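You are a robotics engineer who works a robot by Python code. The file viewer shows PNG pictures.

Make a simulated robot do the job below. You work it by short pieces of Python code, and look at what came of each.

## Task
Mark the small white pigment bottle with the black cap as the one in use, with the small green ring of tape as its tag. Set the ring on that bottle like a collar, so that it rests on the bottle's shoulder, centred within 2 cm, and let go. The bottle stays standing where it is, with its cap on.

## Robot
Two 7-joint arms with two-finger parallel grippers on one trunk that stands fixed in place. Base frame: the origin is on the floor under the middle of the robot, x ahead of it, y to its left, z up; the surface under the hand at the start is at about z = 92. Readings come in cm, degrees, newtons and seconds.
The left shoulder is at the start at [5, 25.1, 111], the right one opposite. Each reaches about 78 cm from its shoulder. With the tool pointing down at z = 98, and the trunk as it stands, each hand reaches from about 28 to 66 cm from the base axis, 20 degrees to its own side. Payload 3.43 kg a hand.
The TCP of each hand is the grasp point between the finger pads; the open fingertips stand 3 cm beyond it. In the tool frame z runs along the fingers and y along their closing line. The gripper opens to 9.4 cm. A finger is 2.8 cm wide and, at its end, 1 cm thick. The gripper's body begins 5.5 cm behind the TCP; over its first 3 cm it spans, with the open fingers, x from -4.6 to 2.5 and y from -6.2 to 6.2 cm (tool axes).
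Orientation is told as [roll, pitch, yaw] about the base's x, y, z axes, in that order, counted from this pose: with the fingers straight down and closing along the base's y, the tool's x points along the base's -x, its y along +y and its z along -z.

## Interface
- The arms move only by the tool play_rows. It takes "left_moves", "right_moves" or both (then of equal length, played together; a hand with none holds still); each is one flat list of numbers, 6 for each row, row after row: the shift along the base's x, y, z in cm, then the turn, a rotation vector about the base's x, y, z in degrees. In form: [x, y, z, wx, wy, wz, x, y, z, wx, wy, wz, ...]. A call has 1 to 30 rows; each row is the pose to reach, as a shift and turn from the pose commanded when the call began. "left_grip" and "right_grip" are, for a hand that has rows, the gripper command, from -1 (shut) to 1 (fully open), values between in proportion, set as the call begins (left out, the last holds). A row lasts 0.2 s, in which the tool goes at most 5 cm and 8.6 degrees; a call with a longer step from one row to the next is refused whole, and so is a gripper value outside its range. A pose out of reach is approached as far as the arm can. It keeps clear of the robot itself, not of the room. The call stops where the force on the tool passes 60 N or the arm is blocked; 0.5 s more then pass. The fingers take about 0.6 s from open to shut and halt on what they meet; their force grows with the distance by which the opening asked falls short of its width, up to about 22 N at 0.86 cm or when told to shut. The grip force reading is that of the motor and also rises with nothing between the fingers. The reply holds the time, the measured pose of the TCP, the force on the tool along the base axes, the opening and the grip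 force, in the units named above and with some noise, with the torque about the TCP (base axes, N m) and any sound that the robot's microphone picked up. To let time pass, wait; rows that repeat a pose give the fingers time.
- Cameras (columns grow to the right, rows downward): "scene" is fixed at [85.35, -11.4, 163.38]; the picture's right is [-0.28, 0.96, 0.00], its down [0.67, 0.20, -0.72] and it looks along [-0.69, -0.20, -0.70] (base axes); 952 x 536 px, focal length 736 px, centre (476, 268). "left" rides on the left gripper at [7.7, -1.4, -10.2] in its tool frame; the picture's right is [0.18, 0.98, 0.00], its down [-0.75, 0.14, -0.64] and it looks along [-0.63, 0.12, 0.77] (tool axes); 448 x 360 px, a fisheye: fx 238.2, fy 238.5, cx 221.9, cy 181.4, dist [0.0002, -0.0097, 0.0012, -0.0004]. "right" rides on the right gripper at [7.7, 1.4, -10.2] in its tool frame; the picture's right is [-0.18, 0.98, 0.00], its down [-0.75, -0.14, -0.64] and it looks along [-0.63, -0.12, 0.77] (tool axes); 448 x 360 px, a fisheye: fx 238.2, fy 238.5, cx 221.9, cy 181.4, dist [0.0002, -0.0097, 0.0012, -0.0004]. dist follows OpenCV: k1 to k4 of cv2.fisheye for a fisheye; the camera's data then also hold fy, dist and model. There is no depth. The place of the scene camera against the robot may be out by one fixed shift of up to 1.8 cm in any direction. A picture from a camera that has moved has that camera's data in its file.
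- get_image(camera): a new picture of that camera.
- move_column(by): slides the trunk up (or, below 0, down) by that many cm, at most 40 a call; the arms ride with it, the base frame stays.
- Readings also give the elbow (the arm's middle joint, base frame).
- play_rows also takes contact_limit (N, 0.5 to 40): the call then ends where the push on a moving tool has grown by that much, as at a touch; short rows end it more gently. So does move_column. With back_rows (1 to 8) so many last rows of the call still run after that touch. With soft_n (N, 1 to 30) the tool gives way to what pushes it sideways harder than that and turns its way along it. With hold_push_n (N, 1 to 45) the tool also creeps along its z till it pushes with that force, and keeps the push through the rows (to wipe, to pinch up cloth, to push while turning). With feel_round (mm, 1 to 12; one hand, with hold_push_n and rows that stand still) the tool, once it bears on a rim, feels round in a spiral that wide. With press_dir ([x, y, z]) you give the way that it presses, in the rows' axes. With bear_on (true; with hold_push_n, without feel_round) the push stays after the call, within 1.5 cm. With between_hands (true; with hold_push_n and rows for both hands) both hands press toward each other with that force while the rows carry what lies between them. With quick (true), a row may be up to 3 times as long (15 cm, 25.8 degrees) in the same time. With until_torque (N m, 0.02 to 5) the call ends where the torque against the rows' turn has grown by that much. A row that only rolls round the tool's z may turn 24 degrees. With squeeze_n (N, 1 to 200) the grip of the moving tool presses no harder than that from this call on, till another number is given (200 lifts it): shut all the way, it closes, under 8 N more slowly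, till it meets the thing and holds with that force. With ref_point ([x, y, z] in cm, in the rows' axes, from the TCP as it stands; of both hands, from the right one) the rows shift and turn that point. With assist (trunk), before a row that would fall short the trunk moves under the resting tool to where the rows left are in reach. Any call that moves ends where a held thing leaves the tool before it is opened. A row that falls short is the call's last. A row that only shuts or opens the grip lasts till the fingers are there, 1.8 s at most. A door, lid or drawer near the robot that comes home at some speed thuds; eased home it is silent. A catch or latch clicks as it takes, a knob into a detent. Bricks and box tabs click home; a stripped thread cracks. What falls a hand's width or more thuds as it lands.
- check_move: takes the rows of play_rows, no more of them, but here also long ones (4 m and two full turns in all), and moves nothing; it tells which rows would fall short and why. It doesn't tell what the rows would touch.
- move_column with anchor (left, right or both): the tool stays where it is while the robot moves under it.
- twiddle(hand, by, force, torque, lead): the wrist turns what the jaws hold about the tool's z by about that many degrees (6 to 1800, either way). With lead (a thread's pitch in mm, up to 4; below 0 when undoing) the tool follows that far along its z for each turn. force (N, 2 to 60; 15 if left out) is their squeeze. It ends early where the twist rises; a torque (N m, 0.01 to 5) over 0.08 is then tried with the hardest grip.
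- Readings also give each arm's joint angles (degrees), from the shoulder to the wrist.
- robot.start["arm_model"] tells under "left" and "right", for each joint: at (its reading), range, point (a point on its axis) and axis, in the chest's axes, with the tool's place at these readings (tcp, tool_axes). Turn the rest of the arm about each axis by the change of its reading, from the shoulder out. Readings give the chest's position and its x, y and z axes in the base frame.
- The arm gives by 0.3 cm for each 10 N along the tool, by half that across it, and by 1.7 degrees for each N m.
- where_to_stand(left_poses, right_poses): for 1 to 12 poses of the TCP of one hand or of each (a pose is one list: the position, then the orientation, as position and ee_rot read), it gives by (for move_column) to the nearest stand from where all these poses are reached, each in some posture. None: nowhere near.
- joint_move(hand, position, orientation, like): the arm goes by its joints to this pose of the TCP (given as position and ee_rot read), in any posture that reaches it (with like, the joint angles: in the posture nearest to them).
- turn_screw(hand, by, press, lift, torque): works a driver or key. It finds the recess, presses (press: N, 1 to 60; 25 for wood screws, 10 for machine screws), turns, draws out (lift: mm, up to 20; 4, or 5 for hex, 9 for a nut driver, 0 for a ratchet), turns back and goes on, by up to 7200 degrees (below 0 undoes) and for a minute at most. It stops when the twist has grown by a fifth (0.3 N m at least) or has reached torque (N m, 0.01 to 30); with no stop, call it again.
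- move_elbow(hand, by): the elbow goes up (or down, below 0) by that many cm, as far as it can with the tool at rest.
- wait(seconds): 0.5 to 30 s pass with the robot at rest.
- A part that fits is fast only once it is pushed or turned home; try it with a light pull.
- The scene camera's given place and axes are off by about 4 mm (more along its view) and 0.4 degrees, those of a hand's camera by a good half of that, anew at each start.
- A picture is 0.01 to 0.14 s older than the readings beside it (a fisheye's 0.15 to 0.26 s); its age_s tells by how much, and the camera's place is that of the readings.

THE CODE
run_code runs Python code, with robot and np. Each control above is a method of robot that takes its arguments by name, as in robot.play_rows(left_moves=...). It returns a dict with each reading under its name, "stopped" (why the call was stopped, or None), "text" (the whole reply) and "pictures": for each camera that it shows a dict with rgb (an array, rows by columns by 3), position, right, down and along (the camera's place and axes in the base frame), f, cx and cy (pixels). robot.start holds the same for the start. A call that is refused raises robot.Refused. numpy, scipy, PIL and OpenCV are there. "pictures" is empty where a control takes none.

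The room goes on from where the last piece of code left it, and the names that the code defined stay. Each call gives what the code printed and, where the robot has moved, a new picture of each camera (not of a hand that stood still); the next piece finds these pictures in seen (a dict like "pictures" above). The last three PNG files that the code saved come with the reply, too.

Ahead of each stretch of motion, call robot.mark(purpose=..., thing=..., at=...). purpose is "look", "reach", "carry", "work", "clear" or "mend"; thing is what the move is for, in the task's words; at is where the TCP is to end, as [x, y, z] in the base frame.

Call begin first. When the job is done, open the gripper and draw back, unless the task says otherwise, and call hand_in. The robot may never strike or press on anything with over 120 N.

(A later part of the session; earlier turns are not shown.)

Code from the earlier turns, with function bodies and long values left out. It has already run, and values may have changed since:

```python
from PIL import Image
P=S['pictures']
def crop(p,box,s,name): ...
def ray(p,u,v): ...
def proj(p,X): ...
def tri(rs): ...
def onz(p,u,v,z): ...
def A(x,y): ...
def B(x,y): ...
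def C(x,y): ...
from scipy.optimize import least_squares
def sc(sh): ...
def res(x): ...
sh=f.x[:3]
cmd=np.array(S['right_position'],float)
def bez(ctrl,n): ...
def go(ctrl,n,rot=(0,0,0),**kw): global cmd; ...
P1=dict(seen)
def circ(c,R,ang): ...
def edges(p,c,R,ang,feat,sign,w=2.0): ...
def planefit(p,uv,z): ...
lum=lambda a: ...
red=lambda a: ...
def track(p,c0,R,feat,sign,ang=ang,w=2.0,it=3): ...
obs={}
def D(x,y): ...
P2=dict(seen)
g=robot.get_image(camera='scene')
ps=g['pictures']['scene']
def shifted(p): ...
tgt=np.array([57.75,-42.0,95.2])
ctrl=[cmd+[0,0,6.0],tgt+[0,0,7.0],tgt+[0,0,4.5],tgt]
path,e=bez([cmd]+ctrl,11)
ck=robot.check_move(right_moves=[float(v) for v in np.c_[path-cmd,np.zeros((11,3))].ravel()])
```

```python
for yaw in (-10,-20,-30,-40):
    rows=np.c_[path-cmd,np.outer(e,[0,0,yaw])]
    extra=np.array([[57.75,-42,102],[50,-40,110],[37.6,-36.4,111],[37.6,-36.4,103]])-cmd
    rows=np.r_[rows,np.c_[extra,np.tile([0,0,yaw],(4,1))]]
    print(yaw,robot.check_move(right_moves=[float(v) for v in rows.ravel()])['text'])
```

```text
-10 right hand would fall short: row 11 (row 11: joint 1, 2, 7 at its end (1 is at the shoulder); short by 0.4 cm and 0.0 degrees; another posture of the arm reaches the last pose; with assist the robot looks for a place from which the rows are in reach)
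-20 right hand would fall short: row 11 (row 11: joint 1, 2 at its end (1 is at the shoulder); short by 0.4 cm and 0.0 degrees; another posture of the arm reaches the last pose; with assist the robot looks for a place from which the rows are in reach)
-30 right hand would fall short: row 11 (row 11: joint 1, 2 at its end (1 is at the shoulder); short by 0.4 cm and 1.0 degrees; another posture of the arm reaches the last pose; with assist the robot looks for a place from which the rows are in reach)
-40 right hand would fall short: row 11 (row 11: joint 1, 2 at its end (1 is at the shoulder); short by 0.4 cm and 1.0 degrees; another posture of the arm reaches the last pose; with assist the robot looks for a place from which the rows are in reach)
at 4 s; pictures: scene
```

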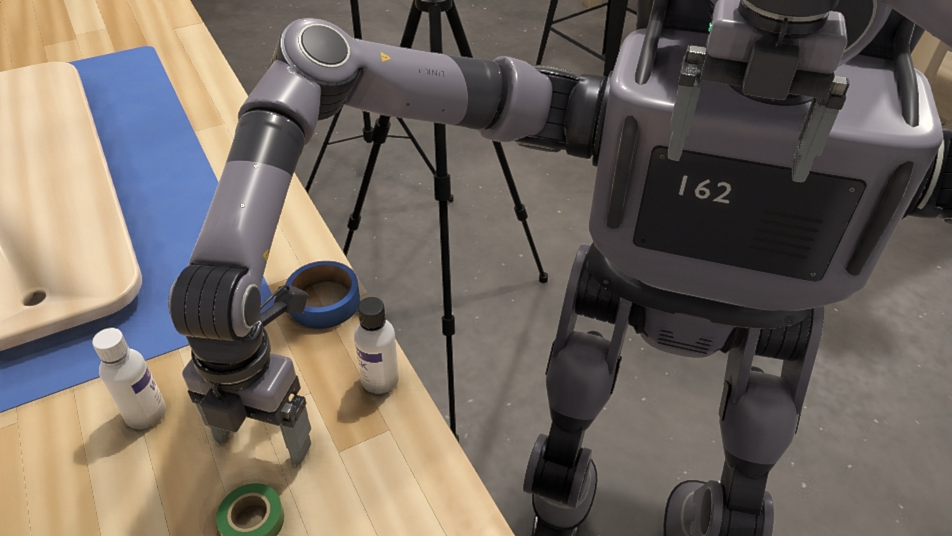

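```python
tgt=np.array([57.75,-42.0,101.2])
ctrl=[cmd+[0,0,5.5],cmd+[3,1,6.0],tgt]
path,e=bez([cmd]+ctrl,8);print(path.round(2))
ck=robot.check_move(right_moves=[float(v) for v in np.c_[path-cmd,np.outer(e,[0,0,-20])].ravel()]);print(ck['text'])
if 'every row is in reach' in ck['text']:
    robot.mark(purpose='mend',thing='small green ring of tape',at=tgt.tolist())
    r=go(ctrl,8,rot=(0,0,-20))
```

```text
[[ 49.26 -44.85  95.68]
 [ 49.39 -44.8   97.05]
 [ 50.07 -44.58  98.96]
 [ 51.83 -43.99 100.46]
 [ 54.05 -43.24 101.03]
 [ 55.99 -42.59 101.17]
 [ 57.29 -42.15 101.2 ]
 [ 57.75 -42.   101.2 ]]
every row is in reach
time_s: 6.5
left_position: [27.68, -3.9, 126.16]
left_ee_rot: [0.1, -0.2, 0.0]
left_contact_force: [-0.5, -0.5, -0.3]
left_wrist_torque: [0.0, 0.0, 0.04]
left_width: 9.44
left_grasp_force: 0.1
left_joint angles: [133.6, -3.4, -70.4, 69.0, -50.7, 115.9, -90.3]
left_elbow: [26.01, 21.27, 131.18]
right_position: [57.76, -42.02, 101.22]
right_ee_rot: [0.0, 0.0, -20.1]
right_contact_force: [-0.4, 0.2, 0.4]
right_wrist_torque: [0.04, 0.03, 0.02]
right_width: 8.0
right_grasp_force: 0.0
right_joint angles: [-65.0, 147.3, 45.8, 40.7, -53.9, 87.9, -160.8]
right_elbow: [28.89, -39.74, 120.04]
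right joints allow a turn about the tool's z of: [330.0, -10.0]
trunk travel left (down, up): [-32.5, 10.7]
chest position: [-0.04, -0.06, 110.47]
chest axes: [[1.0, 0.0, -0.0002], [0.0, 1.0, 0.0001], [0.0002, -0.0001, 1.0]]
at 6 s; pictures: scene, right
```

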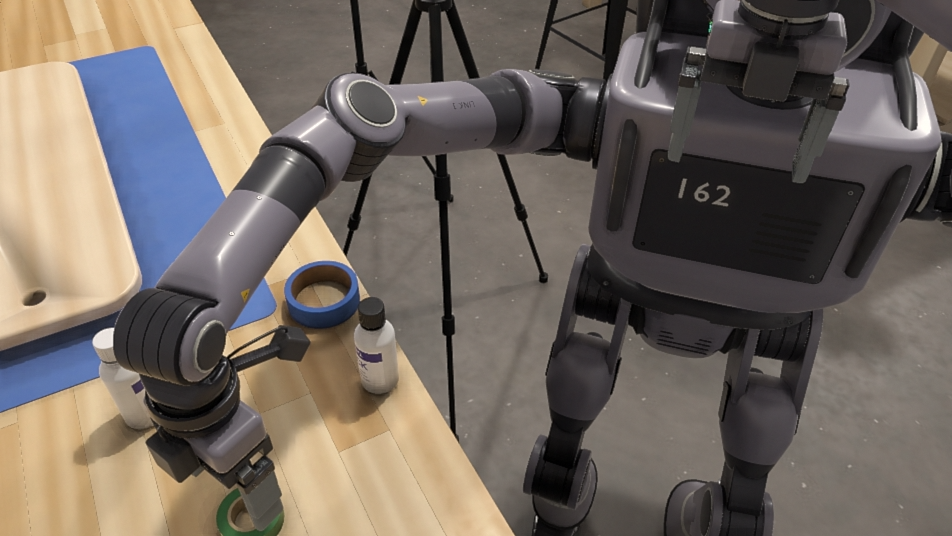

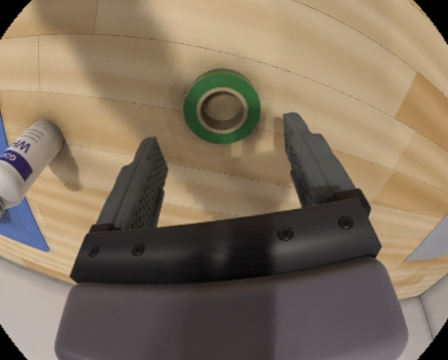

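```python
P3=dict(seen)
for z in (93.3,93.6,93.9):
    c,R,sd,e=track(P3['right'],onz(P3['right'],222,109,z),2.07,red,-1,w=2);print(c,R,sd, planefit(*obs['r1','core'],z)[0])
print(r['right_position'])
```

```text
[ 57.62521165 -42.1910141   93.3       ] 2.106338117088831 0.013110722388491949 [ 49.34809819 -44.8264804    2.10106571]
[ 57.51629449 -42.12647619  93.6       ] 2.0719521529845957 0.012797241611814808 [ 49.23269792 -44.80970946   2.06948774]
[ 57.40699205 -42.06141456  93.9       ] 2.0371377471732566 0.01262467589542986 [ 49.11729762 -44.79293823   2.03790974]
[57.76, -42.02, 101.22]
at 6 s; pictures: none, as the robot has not moved
```

```python
robot.mark(purpose='reach',thing='small green ring of tape',at=[57.7,-42.05,95.2])
r=robot.move_column(by=-6.0);print(r['text'])
cmd=np.array(r['right_position'])
```

```text
time_s: 7.4
left_position: [27.59, -3.92, 124.98]
left_ee_rot: [0.0, -0.2, 0.0]
left_contact_force: [-0.5, -0.7, -0.5]
left_wrist_torque: [0.04, 0.03, 0.02]
left_width: 9.44
left_grasp_force: 0.0
left_joint angles: [134.4, -3.3, -71.4, 68.8, -49.9, 115.4, -90.8]
left_elbow: [25.64, 21.58, 130.38]
right_position: [57.7, -42.1, 100.12]
right_ee_rot: [0.0, 0.1, -20.1]
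right_contact_force: [0.0, -1.0, 0.2]
right_wrist_torque: [0.01, 0.03, 0.03]
right_width: 8.0
right_grasp_force: 0.1
right_joint angles: [-65.3, 146.8, 47.8, 41.0, -55.7, 88.6, -160.4]
right_elbow: [28.7, -40.26, 118.8]
trunk travel left (down, up): [-31.1, 12.1]
chest position: [0.01, 0.0, 109.31]
chest axes: [[1.0, 0.0, -0.0006], [0.0, 1.0, 0.0001], [0.0006, -0.0001, 1.0]]
stops so far: 1
stopped: the arm was blocked (arm near the robot's body); the commanded pose is now the measured one
at 7 s; pictures: scene, right, left
```

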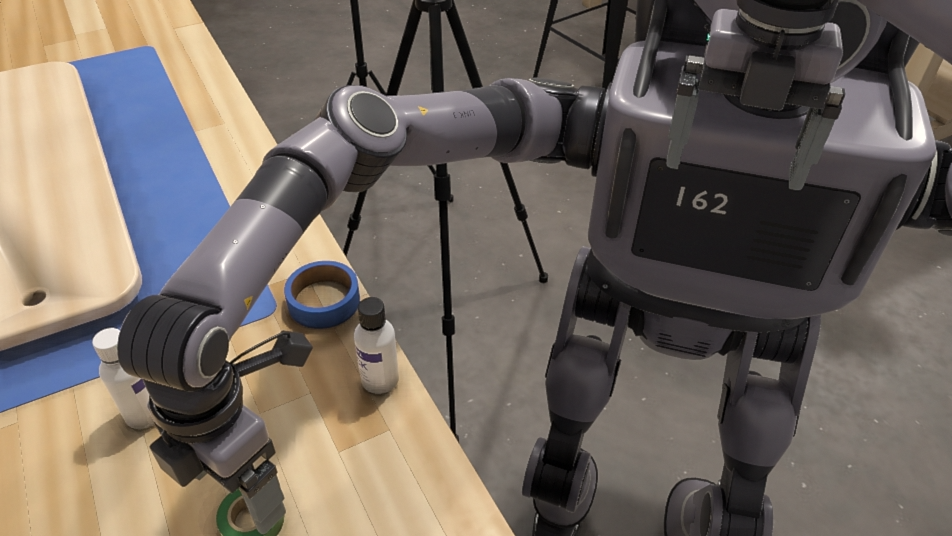

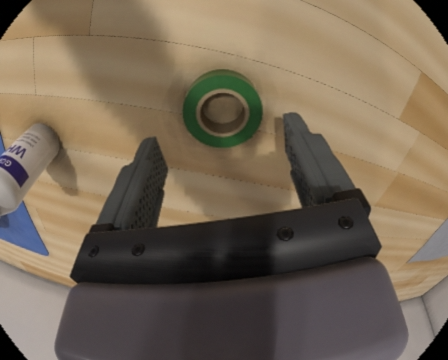

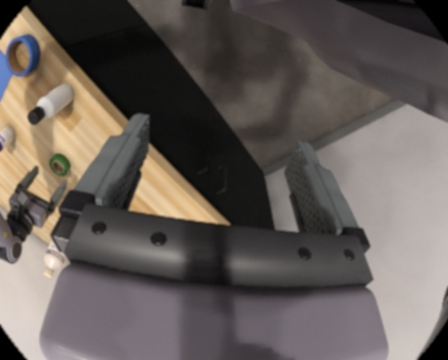

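```python
tgt=np.array([57.5,-42.12,95.2])
path,e=bez([cmd,tgt],6)
print(robot.check_move(right_moves=[float(v) for v in np.c_[path-cmd,np.zeros((6,3))].ravel()])['text'])
print(robot.where_to_stand(right_poses=[[57.5,-42.12,95.2,0,0,-20]])['text'])
```

```text
every row is in reach
by: 0.0
at 7 s; pictures: scene
```

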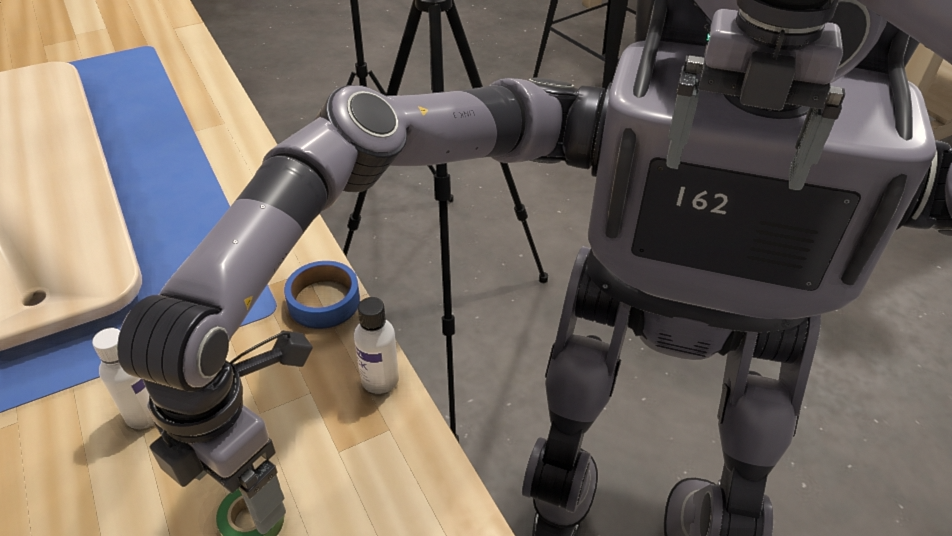

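```python
robot.mark(purpose='reach',thing='small green ring of tape',at=tgt.tolist())
r=go([tgt],6)
```

```text
time_s: 9.0
left_position: [27.58, -3.91, 124.98]
left_ee_rot: [0.0, -0.2, 0.0]
left_contact_force: [0.5, -0.6, -1.0]
left_wrist_torque: [0.0, -0.01, 0.0]
left_width: 9.44
left_grasp_force: 0.0
left_joint angles: [134.1, -3.1, -71.5, 69.5, -50.0, 115.0, -90.6]
left_elbow: [25.83, 21.62, 130.81]
right_position: [57.6, -42.07, 95.25]
right_ee_rot: [0.0, 0.0, -20.1]
right_contact_force: [-0.2, 0.1, -0.3]
right_wrist_torque: [-0.02, -0.01, 0.0]
right_width: 8.0
right_grasp_force: 0.1
right_joint angles: [-66.7, 146.0, 40.3, 46.5, -50.7, 79.7, -159.7]
right_elbow: [29.06, -40.83, 118.08]
right joints allow a turn about the tool's z of: [330.0, -10.0]
trunk travel left (down, up): [-31.1, 12.1]
chest position: [-0.03, 0.04, 109.55]
chest axes: [[1.0, 0.0, -0.0001], [0.0, 1.0, 0.0001], [0.0001, -0.0001, 1.0]]
stops so far: 1
at 9 s; pictures: scene, right
```

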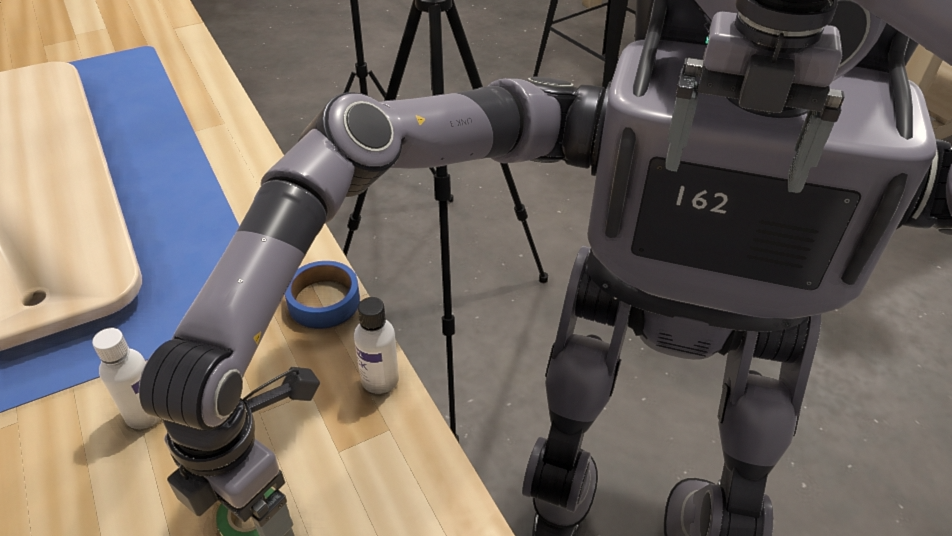

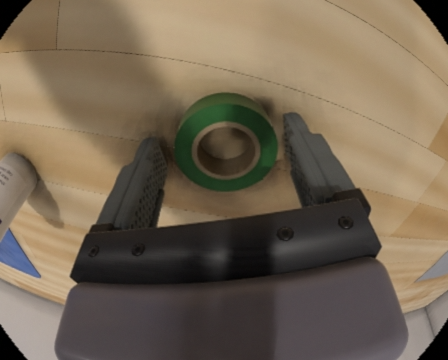

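```python
P4=dict(seen)
robot.mark(purpose='reach',thing='small green ring of tape',at=cmd.tolist())
r=robot.play_rows(right_moves=[0]*6,right_grip=-1,squeeze_n=15);print(r['text'])
```

```text
time_s: 10.3
left_position: [27.57, -3.89, 124.98]
left_ee_rot: [0.0, -0.2, 0.0]
left_contact_force: [-0.1, 0.4, 1.3]
left_mean force: [0.02, 0.13, 0.04]
left_wrist_torque: [0.0, -0.03, -0.02]
left_width: 9.44
left_grasp_force: 0.1
left_joint angles: [134.1, -3.1, -71.5, 69.5, -50.0, 115.0, -90.6]
left_elbow: [25.83, 21.62, 130.81]
right_position: [57.59, -42.08, 95.24]
right_ee_rot: [0.0, 0.1, -20.1]
right_contact_force: [-0.1, -0.1, -1.1]
right_mean force: [0.1, -0.03, 0.18]
right_wrist_torque: [0.02, 0.02, 0.0]
right_width: 6.04
right_grasp_force: 14.7
right_joint angles: [-66.8, 146.0, 40.3, 46.4, -50.7, 79.7, -159.8]
right_elbow: [29.06, -40.83, 118.08]
right joints allow a turn about the tool's z of: [330.0, -10.0]
trunk travel left (down, up): [-31.1, 12.1]
chest position: [-0.04, 0.05, 109.55]
chest axes: [[1.0, 0.0, 0.0], [0.0, 1.0, 0.0], [0.0, 0.0, 1.0]]
stops so far: 1
at 10 s; pictures: scene, right
```

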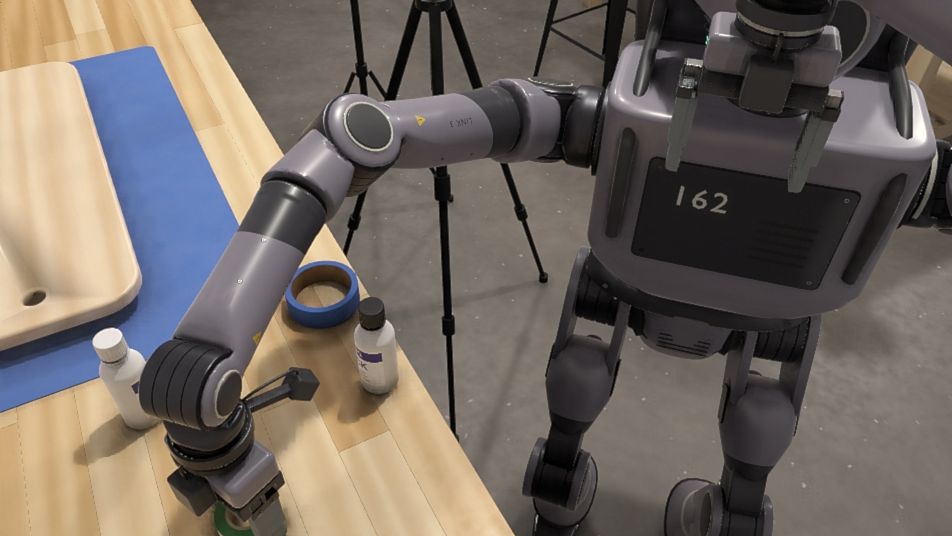

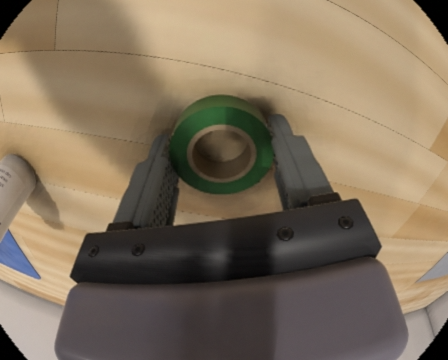

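```python
P5=dict(seen);R5=r
tgt=np.array([41.8,-37.8,110.])
ctrl=[cmd+[-0.5,0,8],[52,-40.5,110.5],tgt]
path,e=bez([cmd]+ctrl,13);print(path.round(1))
rows=np.r_[path,[[37.6,-36.4,109],[37.6,-36.4,103]]]-cmd
ck=robot.check_move(right_moves=[float(v) for v in np.c_[rows,np.zeros((len(rows),3))].ravel()]);print(ck['text'])
if 'every row is in reach' in ck['text']:
    robot.mark(purpose='carry',thing='small green ring of tape',at=tgt.tolist())
    r=go(ctrl,13)
```

```text
[[ 57.5 -42.1  95.6]
 [ 57.4 -42.1  96.6]
 [ 57.1 -42.   98.3]
 [ 56.5 -41.9 100.4]
 [ 55.4 -41.6 102.8]
 [ 53.8 -41.1 105.2]
 [ 51.7 -40.5 107.2]
 [ 49.3 -39.8 108.7]
 [ 46.9 -39.2 109.5]
 [ 44.8 -38.6 109.9]
 [ 43.2 -38.2 110. ]
 [ 42.1 -37.9 110. ]
 [ 41.8 -37.8 110. ]]
every row is in reach
time_s: 13.4
left_position: [27.58, -3.9, 124.98]
left_ee_rot: [0.0, -0.2, 0.0]
left_contact_force: [-0.9, 0.0, 0.6]
left_wrist_torque: [0.02, 0.02, 0.0]
left_width: 9.44
left_grasp_force: 0.0
left_joint angles: [134.1, -3.0, -71.5, 69.6, -50.0, 115.0, -90.6]
left_elbow: [25.83, 21.62, 130.81]
right_position: [41.91, -37.92, 109.99]
right_ee_rot: [0.0, 0.1, -20.1]
right_contact_force: [0.7, -0.2, -0.4]
right_wrist_torque: [0.02, -0.01, 0.01]
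right_width: 6.04
right_grasp_force: 14.1
right_joint angles: [-26.1, 128.1, 37.2, 91.9, -56.0, 93.3, -136.3]
right_elbow: [14.96, -47.9, 126.39]
right joints allow a turn about the tool's z of: [320.0, -40.0]
trunk travel left (down, up): [-31.1, 12.1]
chest position: [-0.04, 0.05, 109.59]
chest axes: [[1.0, 0.0, -0.0001], [0.0, 1.0, 0.0], [0.0001, 0.0, 1.0]]
stops so far: 1
at 13 s; pictures: scene, right
```

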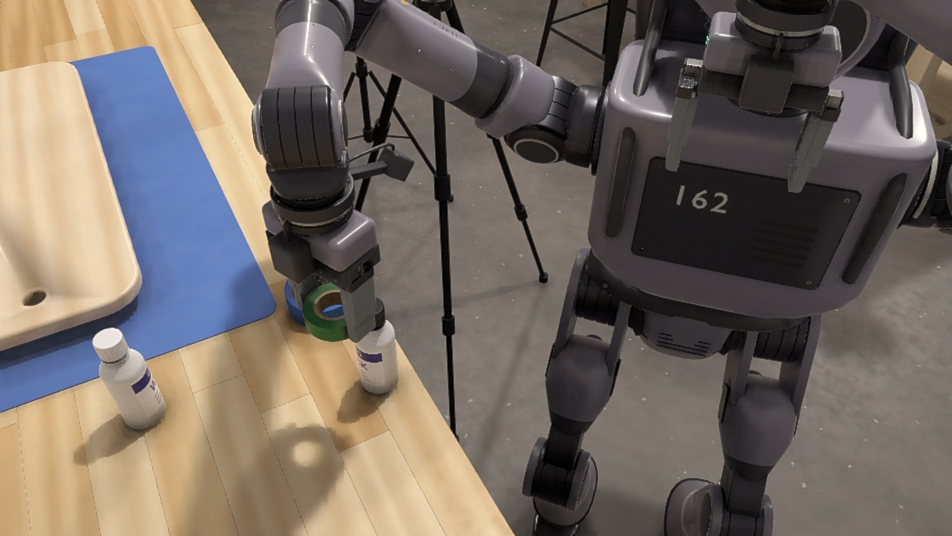

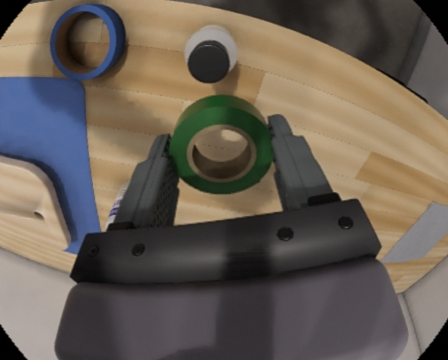

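```python
P6=dict(seen);R6=r
p=P6['right']
crop(p,(170,15,250,95),12,'a.png')
crop(p,(160,85,290,205),8,'b.png')
crop(P6['scene'],(290,265,410,400),7,'c.png')
T=np.array(r['right_position'])
for dz in (-1.3,-1.6,-1.9):
    z=T[2]+dz
    for lab,R,sg in (('core',2.07,-1),('hole',1.73,1)):
        c,R,sd,e=track(p,onz(p,222,153,z),R,red,sg,w=2.0);print(dz,lab,(c-T).round(2),round(R,3),round(sd,3))
for z in (103.6,104.1,104.6):
    c,R,sd,e=track(p,onz(p,208.5,63,z),1.35,lum,1,ang=np.radians(np.linspace(-110,70,25)),w=2.5);print('cap',c.round(2),R,sd)
    c,R,sd,e=track(P['right'],onz(P['right'],*B(750,670),z),1.35,lum,1,ang=np.radians(np.linspace(-90,90,25)),w=1.5);print('   r0',c.round(2),R,sd)
```

```text
-1.3 core [-0.32  0.1  -1.3 ] 2.018 0.013
-1.3 hole [-0.37  0.14 -1.3 ] 1.741 0.049
-1.6 core [-0.15 -0.   -1.6 ] 2.071 0.013
-1.6 hole [-0.2   0.04 -1.6 ] 1.786 0.05
-1.9 core [ 0.02 -0.1  -1.9 ] 2.124 0.013
-1.9 hole [-0.02 -0.06 -1.9 ] 1.831 0.049
cap [ 37.47 -36.38 103.6 ] 1.4423044966621779 0.00825894527680991
   r0 [ 37.88 -36.35 103.6 ] 1.3557777440219498 0.012902818718018946
cap [ 37.39 -36.31 104.1 ] 1.3983199329829301 0.008010093109915864
   r0 [ 37.55 -36.35 104.1 ] 1.3323157931281 0.012668066147848064
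cap [ 37.32 -36.23 104.6 ] 1.3547839288269083 0.007777756119620737
   r0 [ 37.22 -36.34 104.6 ] 1.3068400324281784 0.012433539145290558
at 13 s; pictures: a.png, b.png, c.png
```

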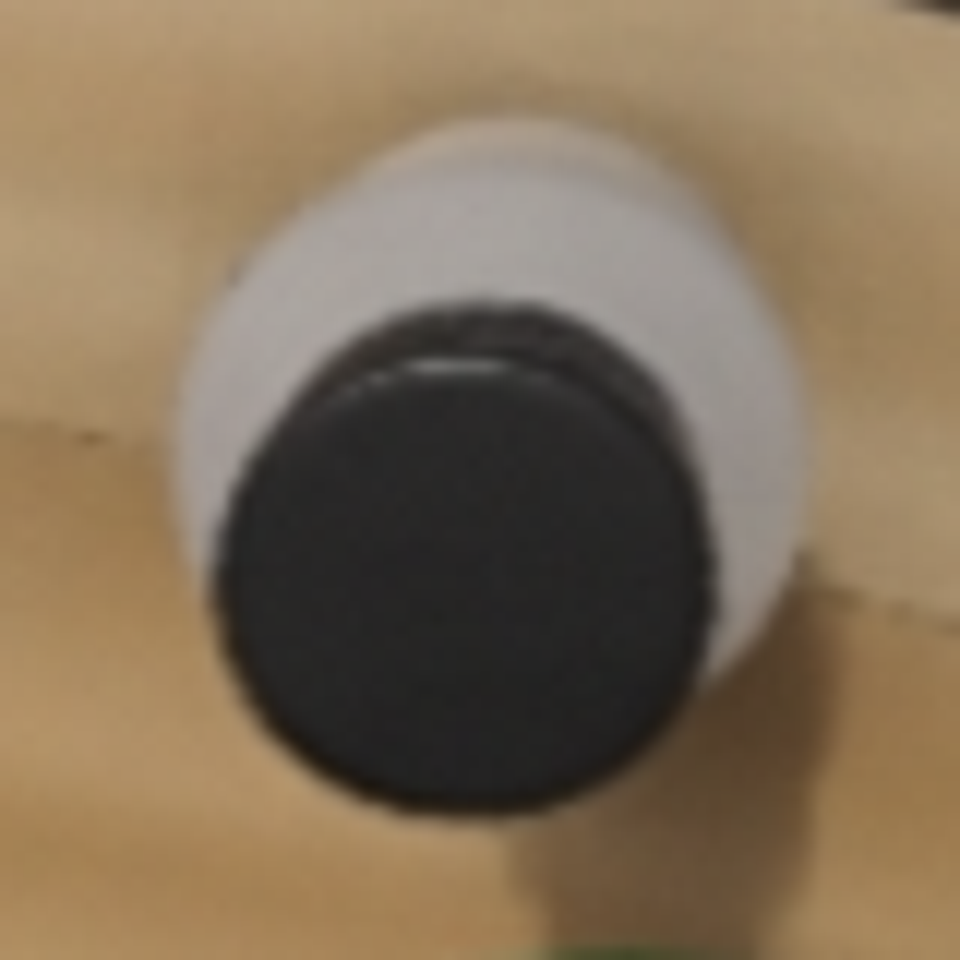

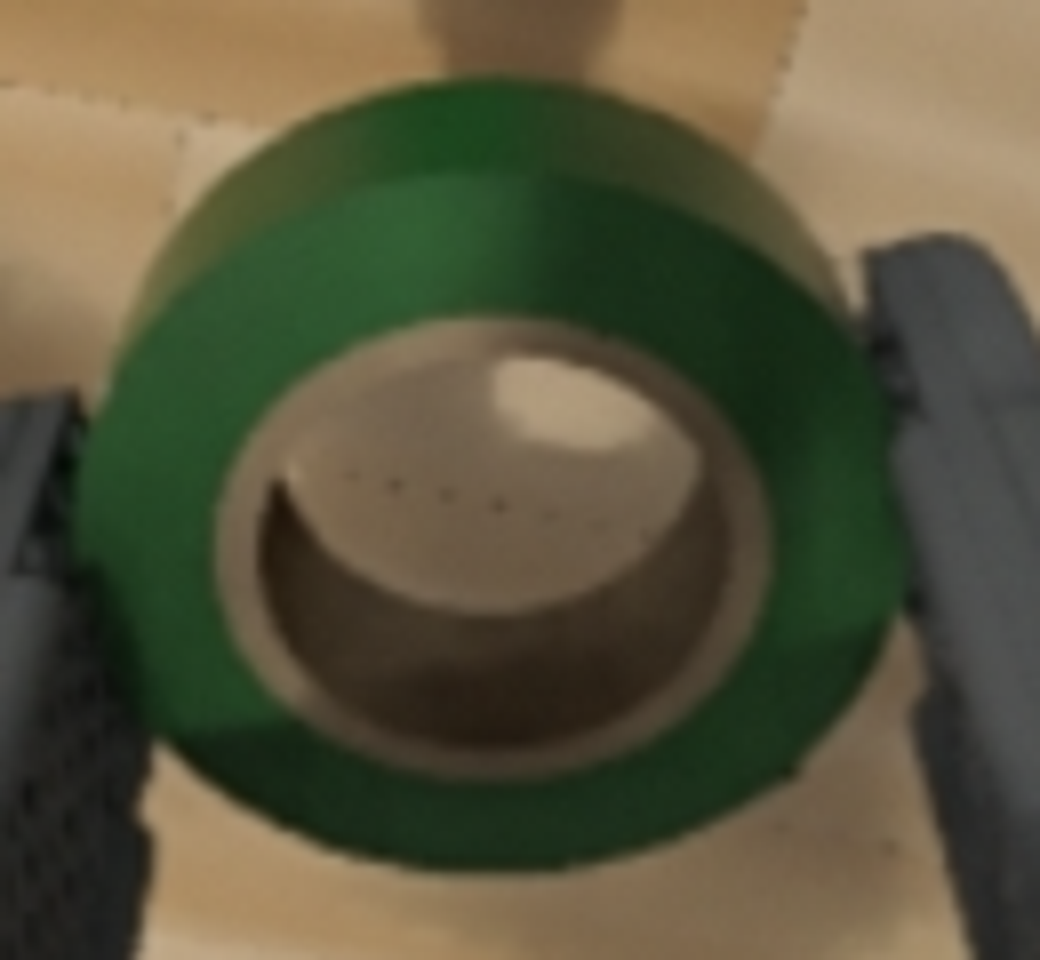

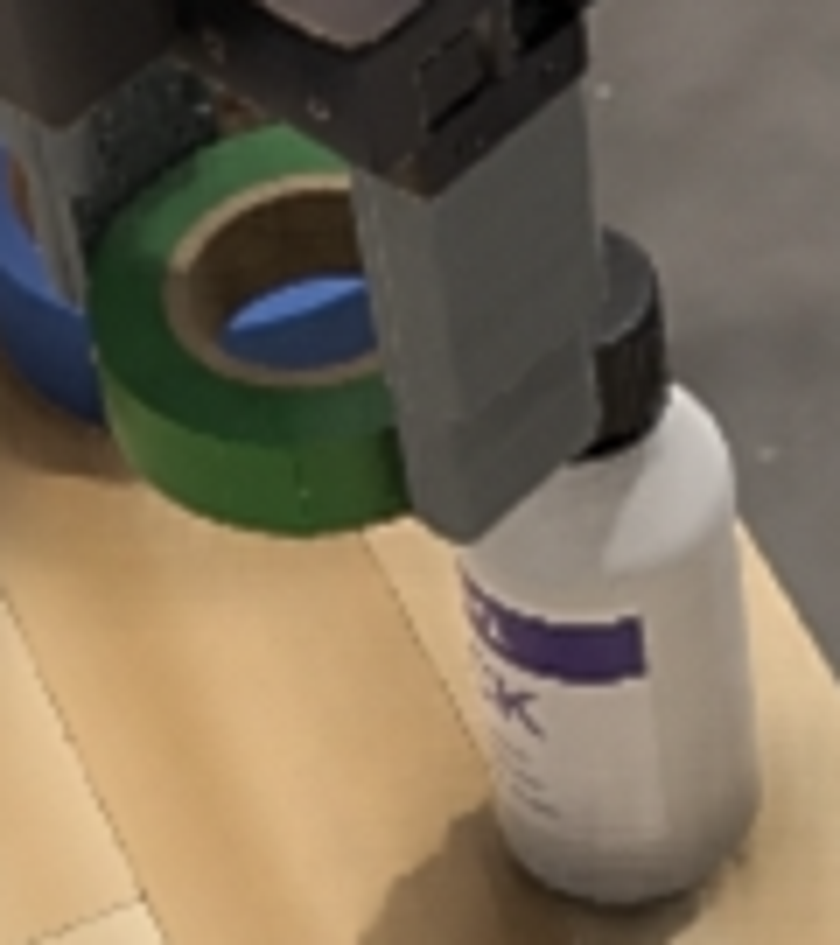

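```python
tgt=np.array([37.52,-36.29,108.6])
robot.mark(purpose='carry',thing='small green ring of tape',at=tgt.tolist())
r=go([[38.0,-36.45,110.0],tgt],6)
P7=dict(seen)
```

```text
time_s: 14.9
left_position: [27.57, -3.9, 124.98]
left_ee_rot: [0.0, -0.2, 0.0]
left_contact_force: [-0.4, -0.3, 0.5]
left_wrist_torque: [0.01, 0.03, -0.03]
left_width: 9.44
left_grasp_force: 0.1
left_joint angles: [134.1, -3.0, -71.5, 69.6, -50.0, 115.0, -90.6]
left_elbow: [25.83, 21.62, 130.81]
right_position: [37.48, -36.12, 108.55]
right_ee_rot: [0.0, 0.0, -20.1]
right_contact_force: [-0.2, -0.9, 0.4]
right_wrist_torque: [0.01, 0.02, -0.01]
right_width: 6.04
right_grasp_force: 14.0
right_joint angles: [-19.2, 122.4, 35.2, 105.1, -57.3, 93.0, -128.7]
right_elbow: [12.18, -49.51, 124.98]
right joints allow a turn about the tool's z of: [320.0, -50.0]
trunk travel left (down, up): [-31.1, 12.1]
chest position: [-0.04, 0.04, 109.59]
chest axes: [[1.0, 0.0, 0.0], [0.0, 1.0, 0.0001], [0.0, -0.0001, 1.0]]
stops so far: 1
at 15 s; pictures: scene, right
```

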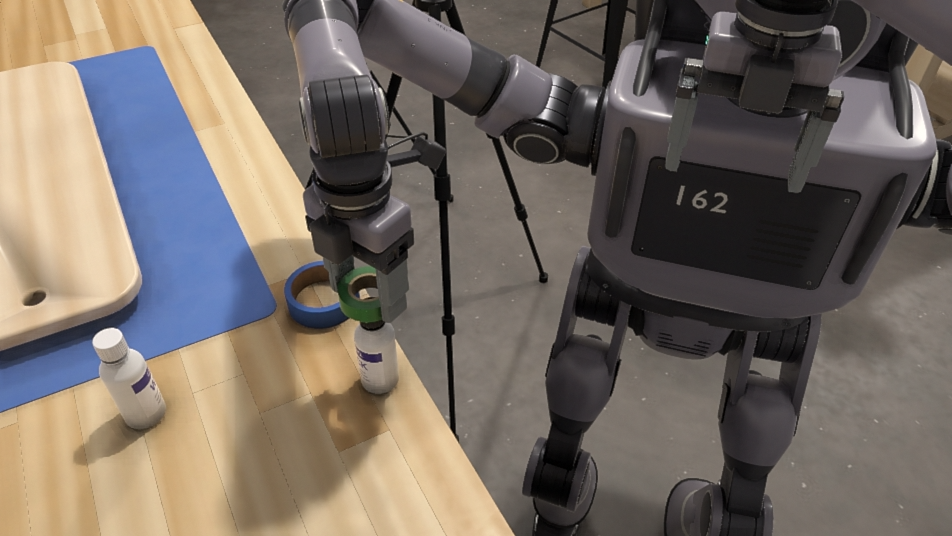

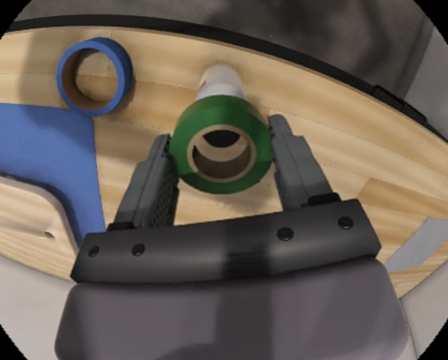

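```python
from PIL import ImageDraw
def overlay(p,box,s,circs,name):
    im=Image.fromarray(p['rgb']).crop(box);im=im.resize((im.width*s,im.height*s),Image.BICUBIC);d=ImageDraw.Draw(im)
    for c,R,col in circs:
        q=(proj(p,circ(c,R,np.linspace(0,2*np.pi,60)))+.5-box[:2])*s
        for a in q:d.ellipse([a[0]-1.5,a[1]-1.5,a[0]+1.5,a[1]+1.5],fill=col)
    im.save(name)
g=robot.get_image(camera='right');p=g['pictures']['right'];print(p['position'],P7['right']['position'])
T=np.array(r['right_position'])
cap=np.array([37.37,-36.29,104.35])
rc=T+[-0.15,0,-1.6]
overlay(p,(170,55,280,200),8,[(cap,1.38,'red'),(rc,1.73,'cyan'),(rc-[0,0,1.9],1.73,'yellow')],'a.png')
c,R,sd,e=track(p,rc,2.07,red,-1);print('ring',c,R)
c,R,sd,e=track(p,rc-[0,0,1.9],1.73,lum,-1,ang=np.radians(np.linspace(-80,30,20)));print('ring bottom',c,R,sd)
ang2=np.radians(np.linspace(-85,25,20))
for z in (104.1,104.35,104.6):
    e=edges(p,cap,1.38,ang2,lum,1,w=3)
    X=np.array([onz(p,*u,z)[:2] for u in e]);Rr=1.398-(z-104.1)*0.087
    f=least_squares(lambda x:np.linalg.norm(X-x,axis=1)-Rr,cap[:2]);print(z,f.x,np.std(f.fun))
q=shifted(P['scene']);cs=onz(q,*A(756,280),104.35);print(cs)
overlay(q,(340,285,415,400),9,[(cs,1.38,'red'),(cs-[0,0,2.1],1.38,'red'),(cs-[0,0,3.0],1.73,'cyan'),(cs-[0,0,4],2.2,'yellow'),(cs-[0,0,12.4],2.2,'yellow')],'b.png')
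```

```text
[ 30.73 -32.29 118.75] [ 35.04 -33.88 120.19]
ring [ 37.46132487 -36.34725081 106.95      ] 2.0736770574216052
ring bottom [ 37.44214419 -36.3743133  105.05      ] 1.7530089394611685 0.014464578262871543
104.1 [ 37.27408002 -36.24536172] 0.01043168405706963
104.35 [ 37.16035057 -36.17668228] 0.010431940486042207
104.6 [ 37.04662173 -36.1080032 ] 0.010434950182230802
[ 37.7857777  -36.19525433 104.35      ]
at 15 s; pictures: a.png, b.png
```

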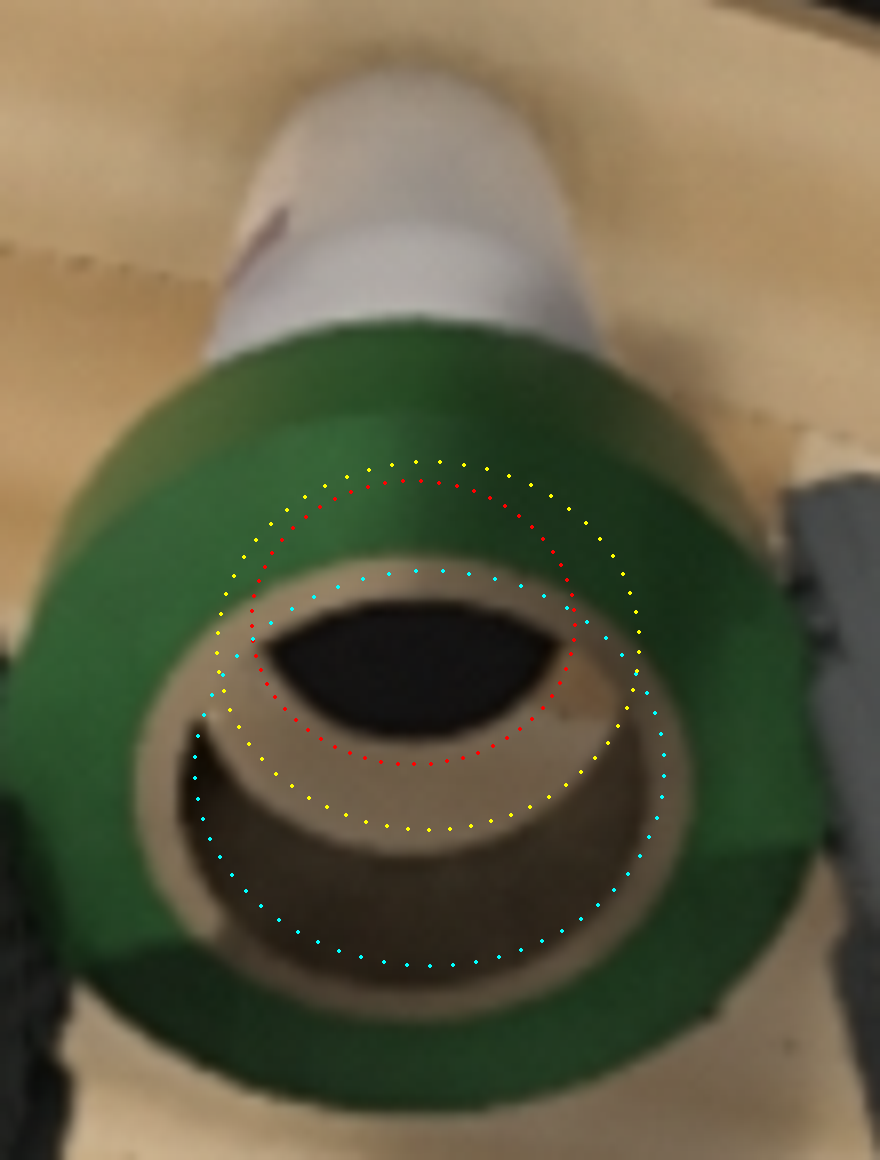

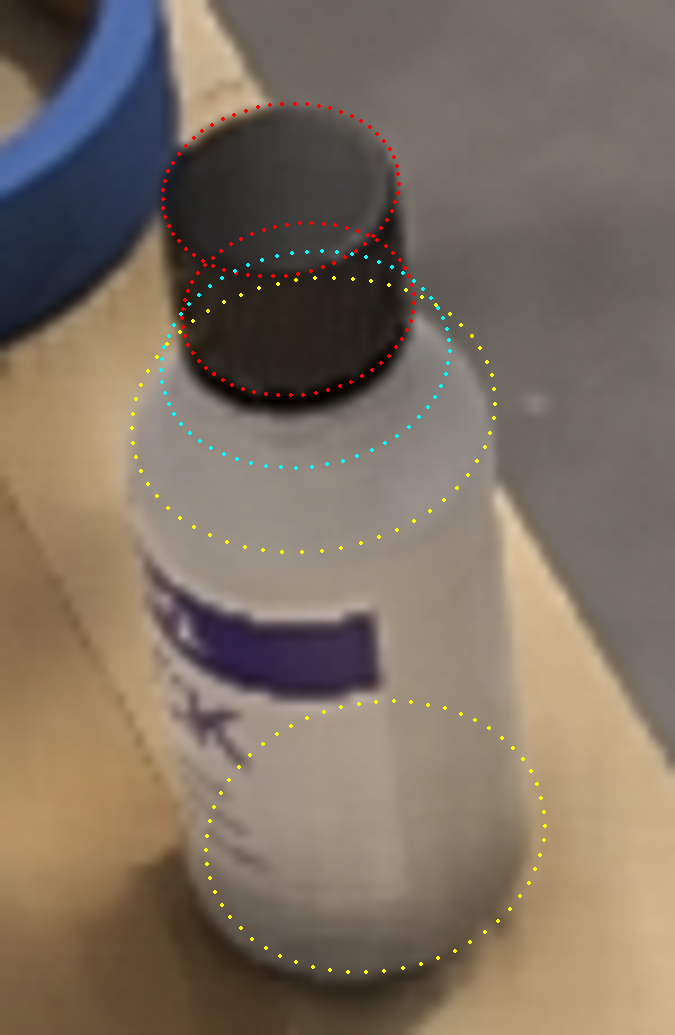

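```python
zs=[108.3,107.9,107.6,107.35,107.1,106.8,106.4,105.95,105.5,105.15,104.9]+list(np.arange(104.75,103.3,-0.12))
rows=[]
for i,z in enumerate(zs):
    k=min(1,(i+1)/2);rows+=[-0.04*k,0.02*k,float(z-cmd[2]),0,0,0]
robot.mark(purpose='carry',thing='small green ring of tape onto the pigment bottle with the black cap',at=[37.48,-36.27,104.2])
r=robot.play_rows(right_moves=rows,contact_limit=2.5);print(r['text'])
cmd=np.array(r['right_position'])
```

```text
time_s: 19.1
left_position: [27.57, -3.89, 124.98]
left_ee_rot: [0.0, -0.2, 0.0]
left_contact_force: [0.6, 0.6, 0.1]
left_wrist_torque: [-0.01, -0.02, 0.01]
left_width: 9.44
left_grasp_force: 0.1
left_joint angles: [134.1, -3.0, -71.5, 69.6, -50.0, 115.0, -90.6]
left_elbow: [25.83, 21.62, 130.81]
right_position: [37.63, -36.08, 104.32]
right_ee_rot: [0.0, 0.0, -20.1]
right_contact_force: [0.3, 0.0, -0.2]
right_wrist_torque: [0.03, -0.03, 0.02]
right_width: 6.04
right_grasp_force: 14.4
right_joint angles: [-21.8, 119.8, 32.4, 109.7, -61.5, 87.4, -127.0]
right_elbow: [12.4, -50.44, 123.58]
right joints allow a turn about the tool's z of: [310.0, -50.0]
trunk travel left (down, up): [-31.1, 12.1]
chest position: [-0.04, 0.05, 109.59]
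chest axes: [[1.0, 0.0, 0.0], [0.0, 1.0, 0.0], [0.0, 0.0, 1.0]]
stops so far: 1
stopped in row 18 (right hand): the force on the tool changed by as much as was asked; the commanded pose now lies on the row's line, as far along as the tool got
at 19 s; pictures: scene, right
```

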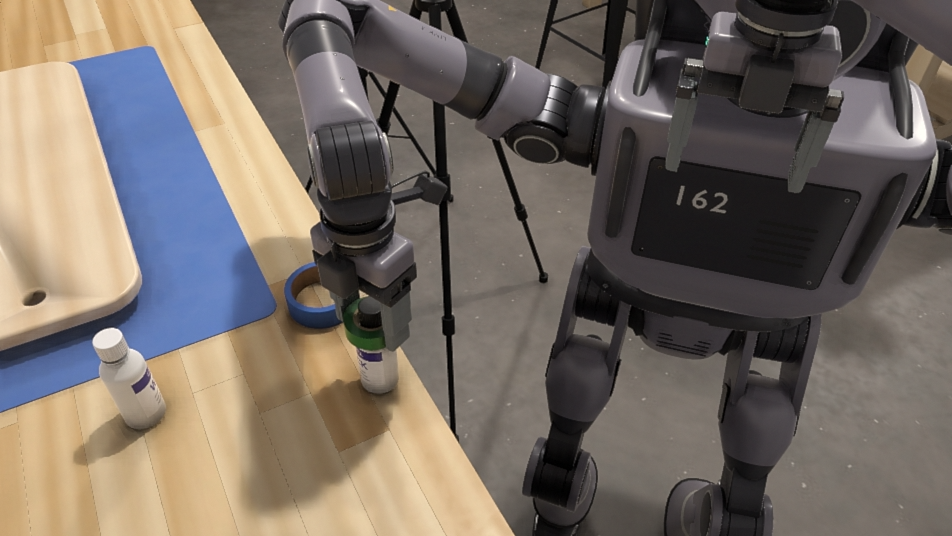

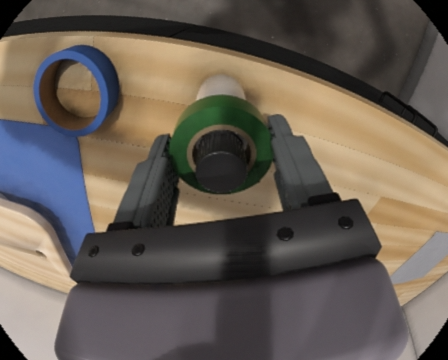

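```python
P8=dict(seen)
robot.mark(purpose='clear',thing='small green ring of tape',at=(cmd+[-1,0,15]).tolist())
r=robot.play_rows(right_moves=[0]*6,right_grip=0.85);print(r['right_width'],r['right_contact_force'],r['stopped'])
if r['right_width']>7.8:
    r=go([cmd+[0,0,9],cmd+[0,0,12],cmd+[-1,0,15]],8)
    crop(seen['scene'] if 'scene' not in r['pictures'] else r['pictures']['scene'],(330,270,430,410),8,'a.png')
```

```text
8.68 [0.7, 0.6, -0.1] None
time_s: 21.9
left_position: [27.57, -3.9, 124.98]
left_ee_rot: [0.0, -0.2, 0.0]
left_contact_force: [0.0, 0.2, 0.6]
left_wrist_torque: [-0.04, -0.01, -0.02]
left_width: 9.44
left_grasp_force: 0.0
left_joint angles: [134.1, -3.0, -71.5, 69.6, -50.0, 115.0, -90.6]
left_elbow: [25.83, 21.62, 130.81]
right_position: [36.39, -36.25, 119.28]
right_ee_rot: [0.1, 0.0, -20.1]
right_contact_force: [-0.2, 0.1, -0.2]
right_wrist_torque: [-0.01, 0.0, -0.01]
right_width: 8.68
right_grasp_force: 0.1
right_joint angles: [-13.9, 130.6, 39.7, 90.4, -48.5, 106.2, -133.8]
right_elbow: [11.33, -47.05, 128.97]
right joints allow a turn about the tool's z of: [320.0, -40.0]
trunk travel left (down, up): [-31.1, 12.1]
chest position: [-0.04, 0.05, 109.59]
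chest axes: [[1.0, 0.0, 0.0], [0.0, 1.0, 0.0], [0.0, 0.0, 1.0]]
stops so far: 1
at 22 s; pictures: scene, right, a.png
```

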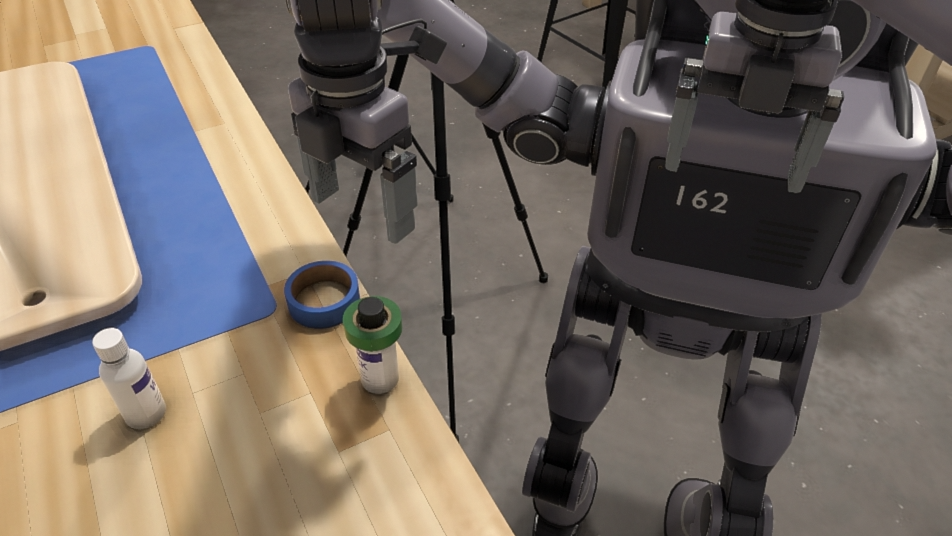

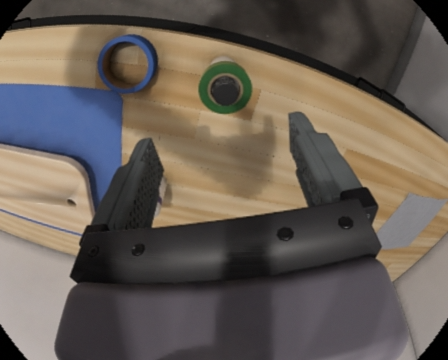

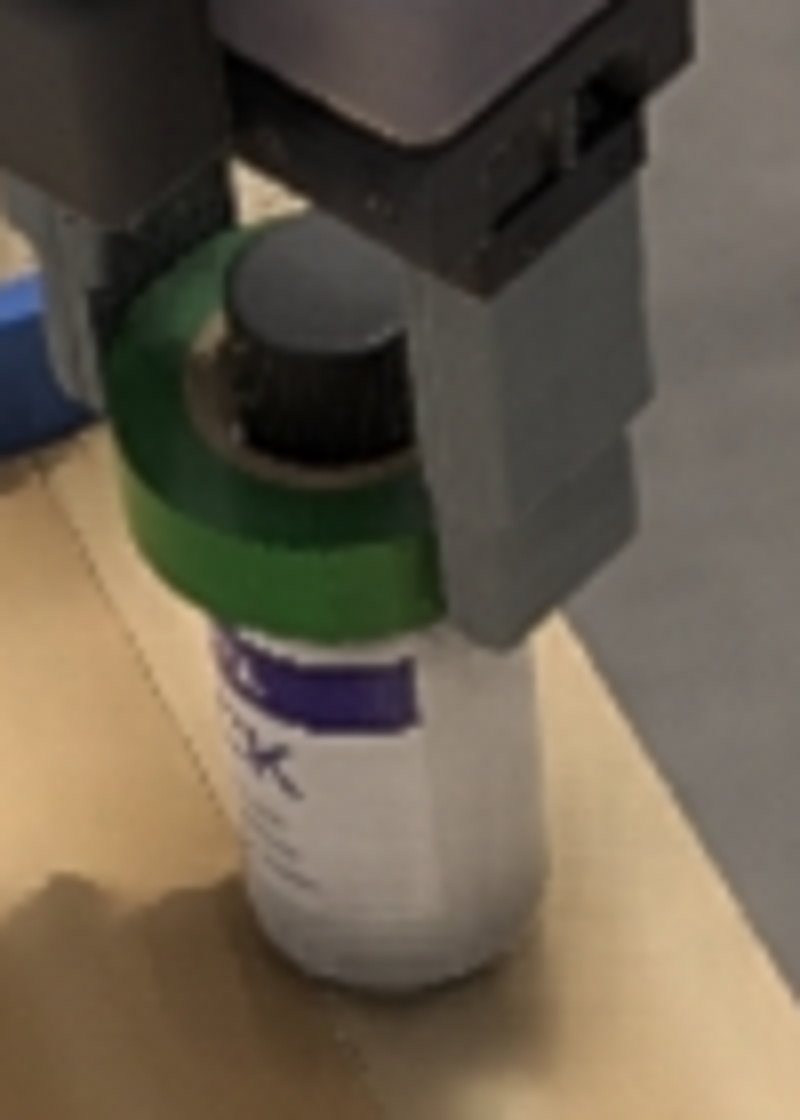

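```python
ps=robot.get_image(camera='scene')['pictures']['scene'];p=robot.get_image(camera='right')['pictures']['right']
box=(330,280,420,405)
a=np.hstack([np.array(Image.fromarray(x['rgb']).crop(box).resize((540,750),Image.BICUBIC)) for x in (P['scene'],ps)]);Image.fromarray(a).save('a.png')
crop(p,(190,50,260,120),10,'b.png')
c,R,sd,e=track(p,[37.42,-36.33,102.7],3.13,red,1,ang=np.radians(np.linspace(-130,90,30)));print('ring',c,R,sd)
c,R,sd,e=track(p,[37.42,-36.33,103.85],1.4,lum,1,ang=np.radians(np.linspace(-100,60,30)),w=1.5);print('cap',c,R,sd)
```

```text
ring [ 37.32098271 -36.39213706 102.7       ] 3.086709275219569 0.01714405046928095
cap [ 37.35297397 -36.38797273 103.85      ] 1.478443021373825 0.033568920335702294
at 22 s; pictures: a.png, b.png
```

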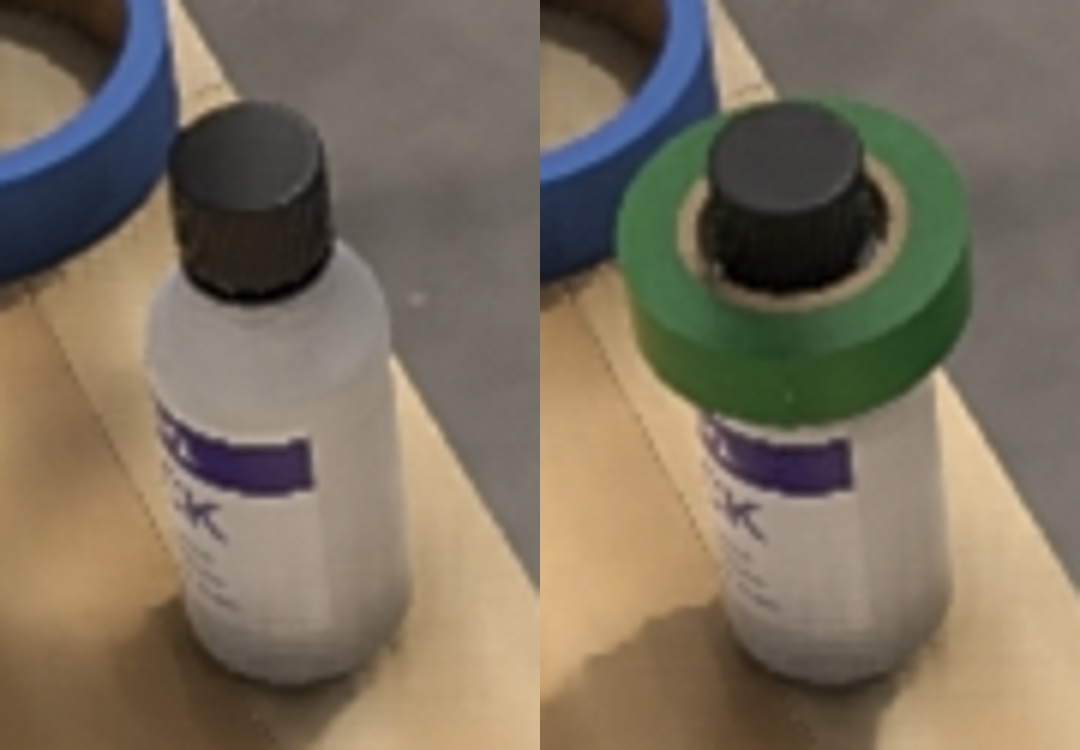

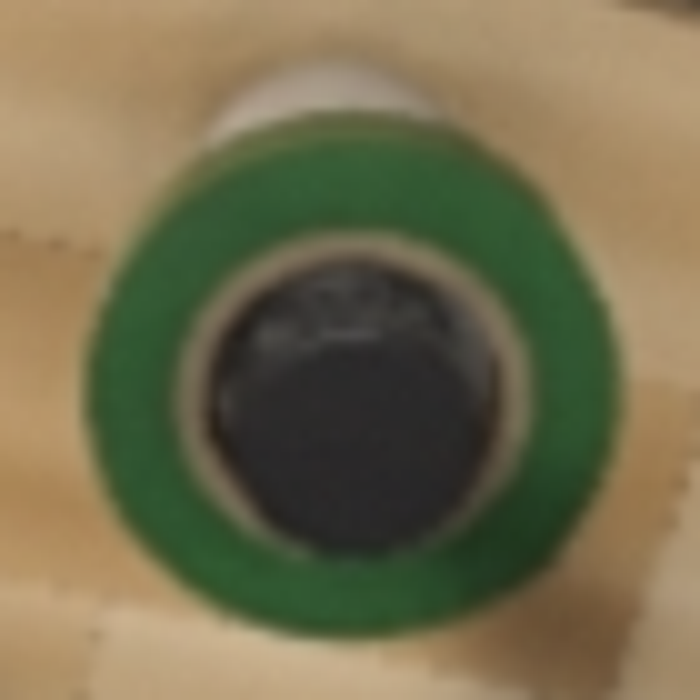

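Request:
hand_in()

```text
Handed in.
```

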